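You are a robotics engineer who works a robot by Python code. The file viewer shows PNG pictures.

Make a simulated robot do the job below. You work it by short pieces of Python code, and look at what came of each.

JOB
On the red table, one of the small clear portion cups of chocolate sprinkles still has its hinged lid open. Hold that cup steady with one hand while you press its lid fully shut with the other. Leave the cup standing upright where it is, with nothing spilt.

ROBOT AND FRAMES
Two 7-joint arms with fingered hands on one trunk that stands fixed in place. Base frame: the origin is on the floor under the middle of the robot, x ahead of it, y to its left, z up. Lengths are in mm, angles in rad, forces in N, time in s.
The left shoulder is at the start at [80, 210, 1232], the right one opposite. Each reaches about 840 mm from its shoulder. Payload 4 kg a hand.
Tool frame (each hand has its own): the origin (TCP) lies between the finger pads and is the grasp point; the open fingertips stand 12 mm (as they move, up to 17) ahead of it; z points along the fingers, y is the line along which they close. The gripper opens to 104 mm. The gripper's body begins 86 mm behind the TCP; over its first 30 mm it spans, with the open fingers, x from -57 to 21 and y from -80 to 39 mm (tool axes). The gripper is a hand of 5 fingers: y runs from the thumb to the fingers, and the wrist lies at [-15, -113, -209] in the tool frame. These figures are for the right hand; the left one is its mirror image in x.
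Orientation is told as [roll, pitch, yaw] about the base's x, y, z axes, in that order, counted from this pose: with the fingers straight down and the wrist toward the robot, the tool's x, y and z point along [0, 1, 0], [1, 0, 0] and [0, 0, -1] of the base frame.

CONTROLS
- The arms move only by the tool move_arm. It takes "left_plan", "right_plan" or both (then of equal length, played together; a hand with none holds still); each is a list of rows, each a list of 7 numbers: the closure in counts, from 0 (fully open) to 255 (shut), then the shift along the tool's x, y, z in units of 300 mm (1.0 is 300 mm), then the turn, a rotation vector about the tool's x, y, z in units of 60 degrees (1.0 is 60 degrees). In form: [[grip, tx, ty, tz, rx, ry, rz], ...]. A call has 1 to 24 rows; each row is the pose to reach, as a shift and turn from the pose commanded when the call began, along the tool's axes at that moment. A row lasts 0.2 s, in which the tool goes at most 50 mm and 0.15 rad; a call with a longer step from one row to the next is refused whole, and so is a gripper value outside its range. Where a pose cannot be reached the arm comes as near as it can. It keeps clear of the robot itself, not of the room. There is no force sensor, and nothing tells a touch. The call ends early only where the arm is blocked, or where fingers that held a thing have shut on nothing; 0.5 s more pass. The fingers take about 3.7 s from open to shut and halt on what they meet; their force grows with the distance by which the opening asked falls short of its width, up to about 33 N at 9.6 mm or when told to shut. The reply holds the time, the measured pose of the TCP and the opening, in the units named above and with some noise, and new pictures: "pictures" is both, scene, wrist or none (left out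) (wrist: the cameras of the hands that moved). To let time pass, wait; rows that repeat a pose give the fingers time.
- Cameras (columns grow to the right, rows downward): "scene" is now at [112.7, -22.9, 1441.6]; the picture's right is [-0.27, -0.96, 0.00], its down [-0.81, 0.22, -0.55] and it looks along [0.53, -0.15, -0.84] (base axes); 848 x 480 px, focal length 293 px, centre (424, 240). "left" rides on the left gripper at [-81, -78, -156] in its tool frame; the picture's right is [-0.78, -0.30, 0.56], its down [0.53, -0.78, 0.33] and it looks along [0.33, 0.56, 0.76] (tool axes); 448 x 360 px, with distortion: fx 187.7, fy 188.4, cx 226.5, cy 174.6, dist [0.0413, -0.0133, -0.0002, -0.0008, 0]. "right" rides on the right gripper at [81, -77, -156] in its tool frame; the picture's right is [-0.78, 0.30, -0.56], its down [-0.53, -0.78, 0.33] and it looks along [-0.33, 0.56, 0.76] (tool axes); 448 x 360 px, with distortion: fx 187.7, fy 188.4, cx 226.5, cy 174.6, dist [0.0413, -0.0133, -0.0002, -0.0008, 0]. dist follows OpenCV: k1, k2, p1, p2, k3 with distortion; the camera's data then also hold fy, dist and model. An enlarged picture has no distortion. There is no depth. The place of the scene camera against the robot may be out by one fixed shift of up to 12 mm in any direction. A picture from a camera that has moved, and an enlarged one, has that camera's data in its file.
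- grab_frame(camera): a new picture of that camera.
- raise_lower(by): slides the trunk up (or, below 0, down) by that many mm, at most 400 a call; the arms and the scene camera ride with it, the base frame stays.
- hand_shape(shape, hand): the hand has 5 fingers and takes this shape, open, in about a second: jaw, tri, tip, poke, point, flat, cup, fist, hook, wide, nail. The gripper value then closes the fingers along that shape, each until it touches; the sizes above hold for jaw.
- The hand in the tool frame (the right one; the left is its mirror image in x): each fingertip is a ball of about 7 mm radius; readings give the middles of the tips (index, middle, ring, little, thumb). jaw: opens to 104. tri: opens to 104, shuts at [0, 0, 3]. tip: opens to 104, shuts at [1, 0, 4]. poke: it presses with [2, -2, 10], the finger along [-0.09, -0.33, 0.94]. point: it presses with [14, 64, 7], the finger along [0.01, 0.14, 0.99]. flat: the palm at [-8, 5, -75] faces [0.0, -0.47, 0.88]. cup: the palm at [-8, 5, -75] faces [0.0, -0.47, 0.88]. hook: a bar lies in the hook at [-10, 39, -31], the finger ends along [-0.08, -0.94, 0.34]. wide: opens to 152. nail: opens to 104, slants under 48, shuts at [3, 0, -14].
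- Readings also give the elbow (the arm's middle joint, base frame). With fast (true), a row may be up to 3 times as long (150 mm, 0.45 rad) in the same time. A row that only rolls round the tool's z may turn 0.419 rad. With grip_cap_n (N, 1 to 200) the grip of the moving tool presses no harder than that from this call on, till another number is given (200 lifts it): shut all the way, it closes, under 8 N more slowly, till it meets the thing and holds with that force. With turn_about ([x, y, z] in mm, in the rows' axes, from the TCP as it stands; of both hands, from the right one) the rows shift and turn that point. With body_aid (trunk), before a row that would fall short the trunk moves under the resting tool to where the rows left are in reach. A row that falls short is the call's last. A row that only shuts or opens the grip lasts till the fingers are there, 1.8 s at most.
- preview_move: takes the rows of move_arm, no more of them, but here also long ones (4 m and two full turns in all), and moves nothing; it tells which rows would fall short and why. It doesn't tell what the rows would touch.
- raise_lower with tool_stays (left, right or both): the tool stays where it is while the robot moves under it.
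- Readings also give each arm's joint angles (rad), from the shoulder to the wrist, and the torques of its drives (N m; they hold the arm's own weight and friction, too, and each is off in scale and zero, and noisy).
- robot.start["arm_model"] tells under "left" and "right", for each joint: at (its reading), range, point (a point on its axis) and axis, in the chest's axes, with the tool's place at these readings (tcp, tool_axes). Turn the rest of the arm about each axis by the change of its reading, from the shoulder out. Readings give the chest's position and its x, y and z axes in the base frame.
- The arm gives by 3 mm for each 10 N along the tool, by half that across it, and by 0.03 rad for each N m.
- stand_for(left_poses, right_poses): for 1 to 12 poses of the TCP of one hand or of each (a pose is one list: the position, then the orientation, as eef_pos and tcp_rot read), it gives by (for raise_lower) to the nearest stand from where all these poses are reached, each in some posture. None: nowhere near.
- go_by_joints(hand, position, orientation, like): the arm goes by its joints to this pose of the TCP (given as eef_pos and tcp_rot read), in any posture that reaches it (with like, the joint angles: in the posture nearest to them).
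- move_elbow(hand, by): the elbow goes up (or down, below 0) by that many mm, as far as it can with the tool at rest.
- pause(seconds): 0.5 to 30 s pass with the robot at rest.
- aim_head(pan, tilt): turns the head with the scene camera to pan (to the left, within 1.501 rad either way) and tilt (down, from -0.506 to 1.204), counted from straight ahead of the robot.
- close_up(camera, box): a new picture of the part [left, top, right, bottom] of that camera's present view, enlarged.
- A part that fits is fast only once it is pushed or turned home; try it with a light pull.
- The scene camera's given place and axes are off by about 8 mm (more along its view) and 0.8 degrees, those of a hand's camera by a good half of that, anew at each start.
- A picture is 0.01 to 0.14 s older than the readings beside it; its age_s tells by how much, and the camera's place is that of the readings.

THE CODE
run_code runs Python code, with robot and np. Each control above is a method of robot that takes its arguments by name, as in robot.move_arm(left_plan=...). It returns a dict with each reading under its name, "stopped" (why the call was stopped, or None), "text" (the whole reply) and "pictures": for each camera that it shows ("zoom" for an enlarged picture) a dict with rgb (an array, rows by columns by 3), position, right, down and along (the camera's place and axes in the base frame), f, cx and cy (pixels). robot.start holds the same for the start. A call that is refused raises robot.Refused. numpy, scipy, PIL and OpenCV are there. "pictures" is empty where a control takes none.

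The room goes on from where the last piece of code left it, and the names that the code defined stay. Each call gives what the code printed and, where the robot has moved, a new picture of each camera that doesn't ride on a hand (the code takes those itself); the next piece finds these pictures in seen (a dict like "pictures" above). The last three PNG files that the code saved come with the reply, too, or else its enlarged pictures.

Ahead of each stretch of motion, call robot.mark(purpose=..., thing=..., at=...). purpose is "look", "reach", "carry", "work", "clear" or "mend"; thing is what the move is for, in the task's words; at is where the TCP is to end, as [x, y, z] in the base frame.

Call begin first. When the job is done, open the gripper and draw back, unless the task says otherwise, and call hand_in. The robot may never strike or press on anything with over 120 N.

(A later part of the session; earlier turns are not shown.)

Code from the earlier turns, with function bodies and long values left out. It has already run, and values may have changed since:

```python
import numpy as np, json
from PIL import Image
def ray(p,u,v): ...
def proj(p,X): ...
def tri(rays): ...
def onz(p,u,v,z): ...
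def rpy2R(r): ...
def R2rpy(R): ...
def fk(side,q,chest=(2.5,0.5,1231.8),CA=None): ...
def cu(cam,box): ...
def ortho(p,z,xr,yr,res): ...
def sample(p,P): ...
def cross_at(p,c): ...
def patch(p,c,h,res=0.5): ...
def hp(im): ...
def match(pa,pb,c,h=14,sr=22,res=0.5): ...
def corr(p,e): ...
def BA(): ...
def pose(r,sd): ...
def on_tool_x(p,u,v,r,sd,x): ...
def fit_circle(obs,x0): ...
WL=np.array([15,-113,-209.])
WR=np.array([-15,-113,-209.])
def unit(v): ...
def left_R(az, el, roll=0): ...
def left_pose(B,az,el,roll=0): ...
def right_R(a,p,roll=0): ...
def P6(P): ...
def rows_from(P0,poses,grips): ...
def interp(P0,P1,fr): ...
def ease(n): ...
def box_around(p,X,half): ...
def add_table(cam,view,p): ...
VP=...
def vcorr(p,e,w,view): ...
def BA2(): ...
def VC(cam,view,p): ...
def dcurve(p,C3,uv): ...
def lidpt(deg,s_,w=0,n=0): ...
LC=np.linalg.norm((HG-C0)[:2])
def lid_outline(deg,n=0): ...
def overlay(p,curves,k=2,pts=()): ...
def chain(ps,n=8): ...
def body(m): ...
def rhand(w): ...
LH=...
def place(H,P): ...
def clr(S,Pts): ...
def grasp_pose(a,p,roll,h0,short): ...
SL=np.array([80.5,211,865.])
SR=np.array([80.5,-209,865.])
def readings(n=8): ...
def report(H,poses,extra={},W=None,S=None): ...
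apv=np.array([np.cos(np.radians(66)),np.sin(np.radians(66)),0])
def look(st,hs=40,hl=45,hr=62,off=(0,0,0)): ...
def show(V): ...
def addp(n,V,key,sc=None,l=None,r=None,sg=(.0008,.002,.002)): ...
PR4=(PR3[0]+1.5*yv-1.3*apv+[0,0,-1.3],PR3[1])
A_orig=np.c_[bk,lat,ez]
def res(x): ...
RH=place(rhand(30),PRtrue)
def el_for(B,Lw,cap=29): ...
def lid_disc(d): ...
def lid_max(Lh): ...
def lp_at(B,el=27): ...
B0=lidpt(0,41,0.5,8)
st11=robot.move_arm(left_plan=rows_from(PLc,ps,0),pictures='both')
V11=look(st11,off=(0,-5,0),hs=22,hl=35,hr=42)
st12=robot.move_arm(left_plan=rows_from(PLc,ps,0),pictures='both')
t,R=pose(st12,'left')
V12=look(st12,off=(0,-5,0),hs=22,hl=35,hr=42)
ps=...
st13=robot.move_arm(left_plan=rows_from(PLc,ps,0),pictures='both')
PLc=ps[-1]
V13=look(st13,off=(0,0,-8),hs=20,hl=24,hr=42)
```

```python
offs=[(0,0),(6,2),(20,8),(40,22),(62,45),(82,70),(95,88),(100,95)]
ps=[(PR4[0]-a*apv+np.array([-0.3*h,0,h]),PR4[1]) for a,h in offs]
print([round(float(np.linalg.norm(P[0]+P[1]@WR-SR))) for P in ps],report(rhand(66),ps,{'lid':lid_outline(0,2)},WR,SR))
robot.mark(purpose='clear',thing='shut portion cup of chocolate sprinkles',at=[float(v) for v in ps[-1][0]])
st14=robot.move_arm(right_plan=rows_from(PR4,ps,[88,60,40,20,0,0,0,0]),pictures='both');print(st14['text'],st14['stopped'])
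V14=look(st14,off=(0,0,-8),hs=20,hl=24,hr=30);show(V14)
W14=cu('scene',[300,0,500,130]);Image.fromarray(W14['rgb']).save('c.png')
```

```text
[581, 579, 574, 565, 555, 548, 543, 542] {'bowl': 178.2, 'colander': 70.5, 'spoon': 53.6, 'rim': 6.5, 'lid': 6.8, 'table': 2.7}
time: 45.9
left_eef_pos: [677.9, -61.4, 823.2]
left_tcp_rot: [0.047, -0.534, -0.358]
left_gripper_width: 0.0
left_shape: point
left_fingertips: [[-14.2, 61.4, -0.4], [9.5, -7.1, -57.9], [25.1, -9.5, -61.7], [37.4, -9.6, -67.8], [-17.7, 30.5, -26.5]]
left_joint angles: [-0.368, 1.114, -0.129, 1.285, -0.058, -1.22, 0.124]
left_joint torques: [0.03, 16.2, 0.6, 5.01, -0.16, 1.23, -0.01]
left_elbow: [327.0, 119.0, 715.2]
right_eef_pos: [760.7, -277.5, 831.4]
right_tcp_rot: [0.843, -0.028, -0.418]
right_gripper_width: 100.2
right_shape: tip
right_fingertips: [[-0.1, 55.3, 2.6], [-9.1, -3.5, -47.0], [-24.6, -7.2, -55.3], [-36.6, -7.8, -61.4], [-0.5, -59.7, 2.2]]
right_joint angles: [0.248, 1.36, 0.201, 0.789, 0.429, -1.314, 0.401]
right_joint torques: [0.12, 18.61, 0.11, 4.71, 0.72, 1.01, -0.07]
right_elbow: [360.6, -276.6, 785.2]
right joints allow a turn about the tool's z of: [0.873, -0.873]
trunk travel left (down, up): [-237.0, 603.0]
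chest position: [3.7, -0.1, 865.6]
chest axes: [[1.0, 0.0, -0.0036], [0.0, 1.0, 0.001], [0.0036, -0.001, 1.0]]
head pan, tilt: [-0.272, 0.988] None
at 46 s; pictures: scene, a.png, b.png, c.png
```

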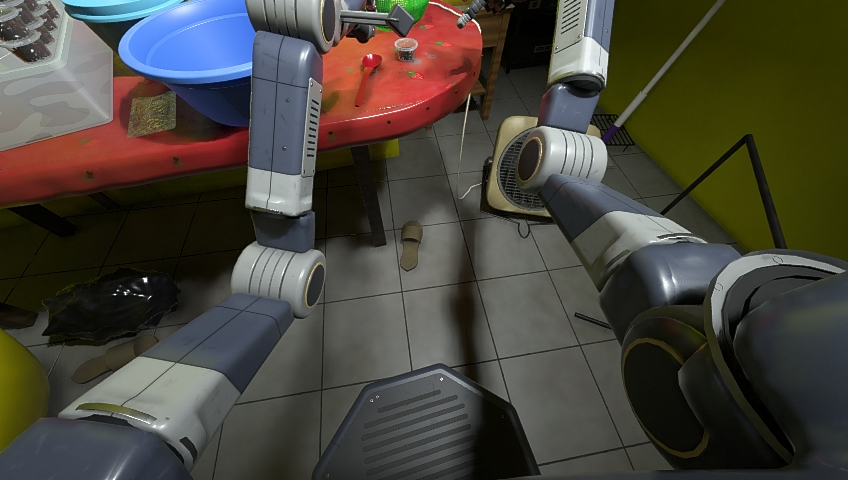

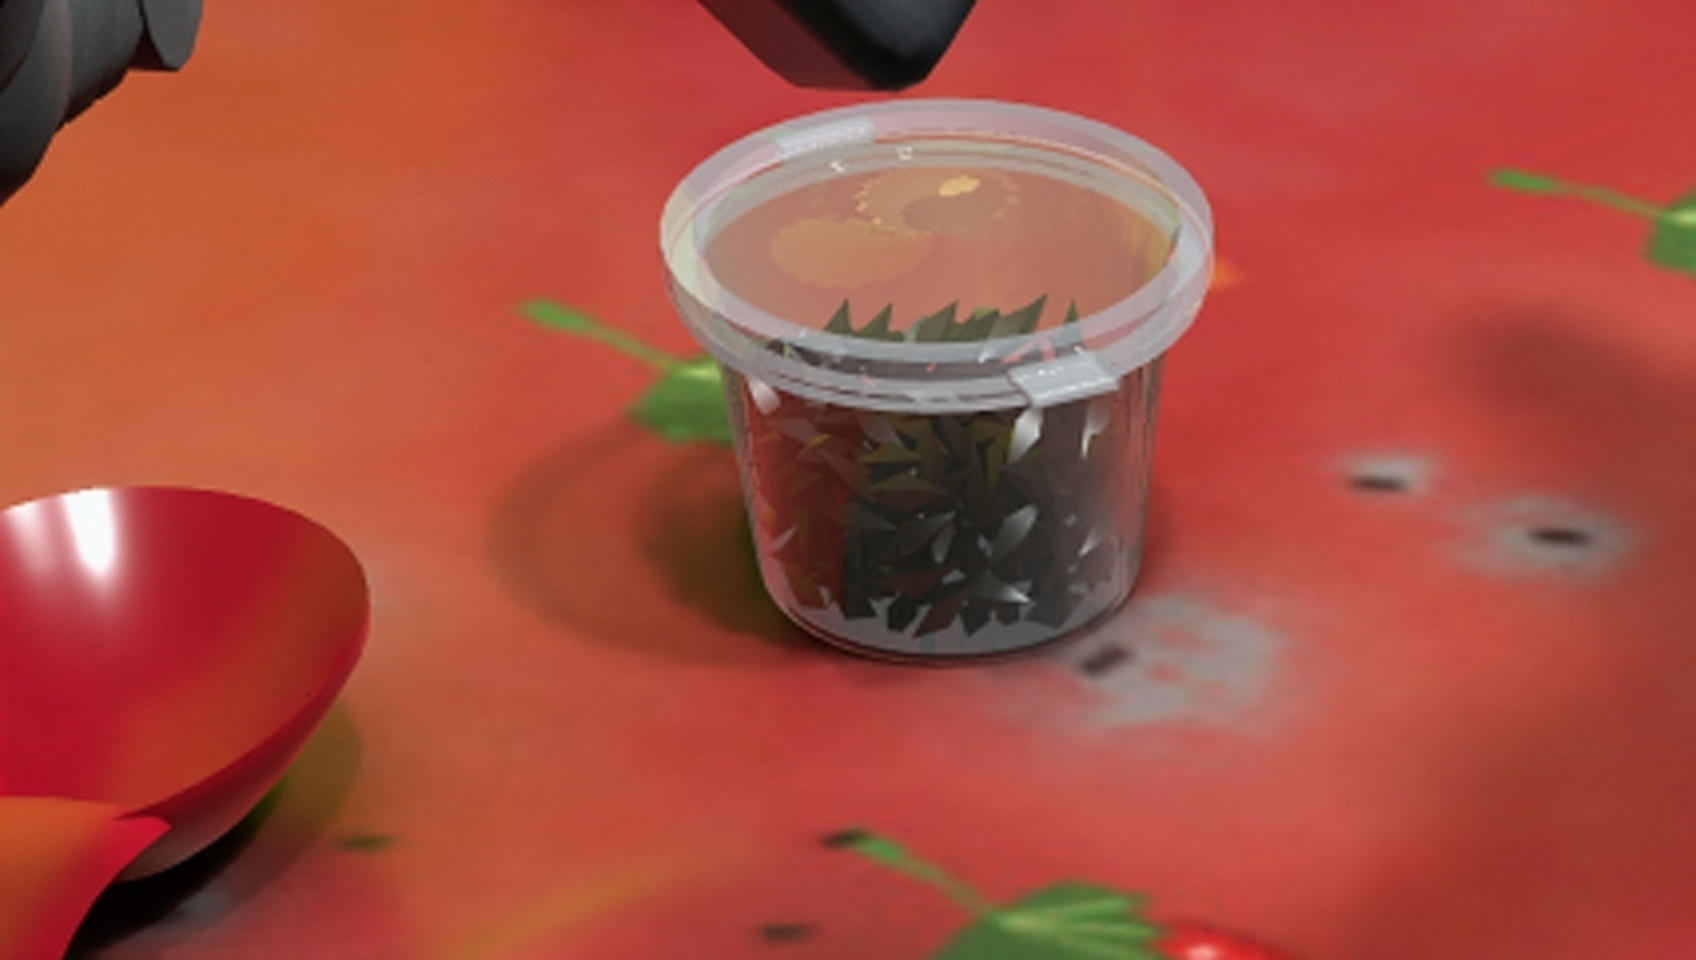

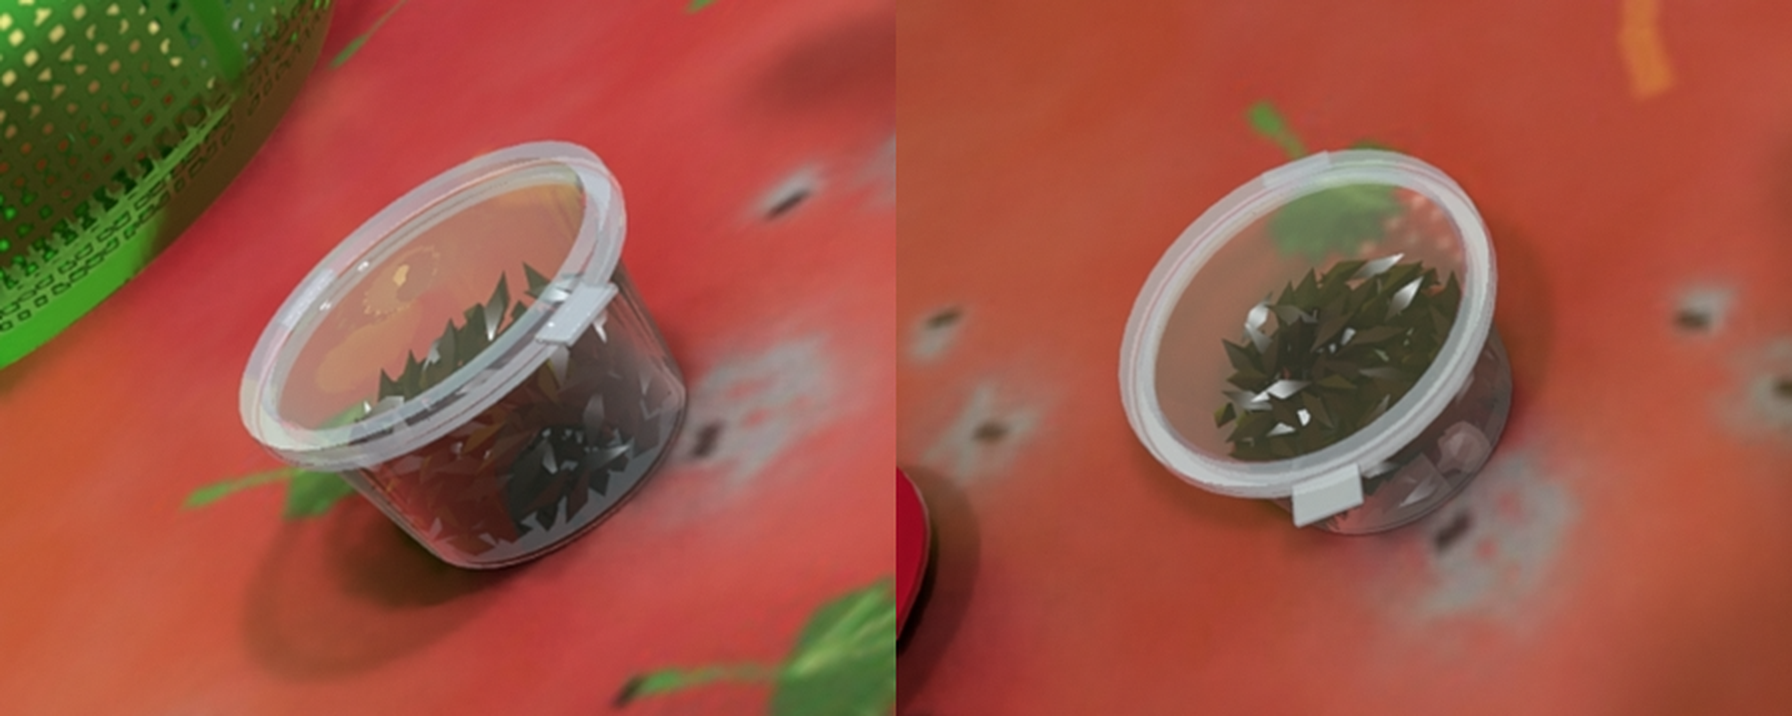

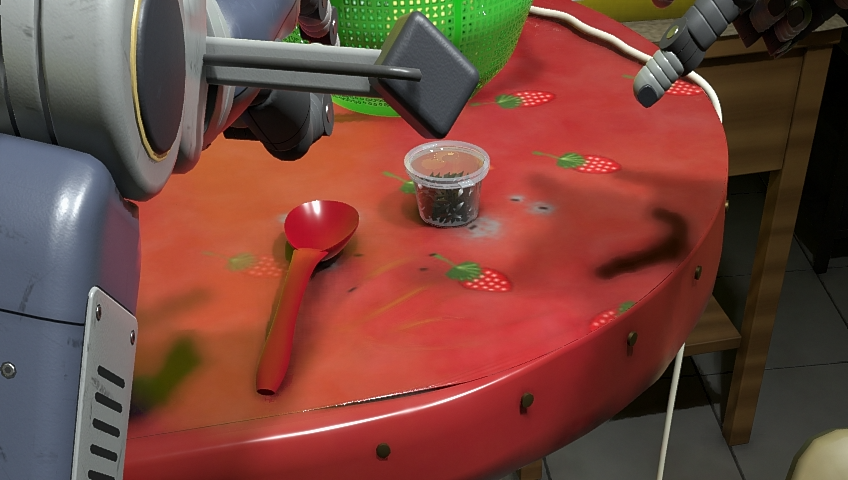

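```python
VP['left14']=pose(st14,'left');VP['right14']=pose(st14,'right')
addp(14,V14,('p','tab14'),(1074,394),(592,316),(1329,517));addp(14,V14,('p','hinge14'),(824,135),(302,300),(1294,166))
addp(14,V14,('p','s1'),(1378,482),(786,203),(1692,318));addp(14,V14,('p','s2'),(1560,537));addp(14,V14,('p','s3'),None,None,(941,321))
addp(14,V14,('p','stemB'),(530,311),(193,499),(1258,111));addp(14,V14,('p','stemA'),(845,838),(627,692))
oo,(E2,G,TT,WV,PP,HH)=BA2();d=PP['tab14']-PP['hinge14']
print(PP['tab14'],PP['hinge14'],'lid angle',np.degrees(np.arcsin(d[2]/np.linalg.norm(d))),'turn',np.degrees(np.arctan2(-d[1],-d[0]))-4.2)
print('shift',PP['hinge14']+LC*unit(d)-(PP['hinge']-LC*A_orig[:,0]))
```

```text
[ 803.29 -179.4   749.55] [ 861.57 -168.58  748.77] lid angle 0.7524128194906479 turn 6.318914644620134
shift [1.89 4.3  0.59]
at 46 s; pictures: none, as the robot has not moved
```

Request:
hand_in()

```text
Handed in.
```

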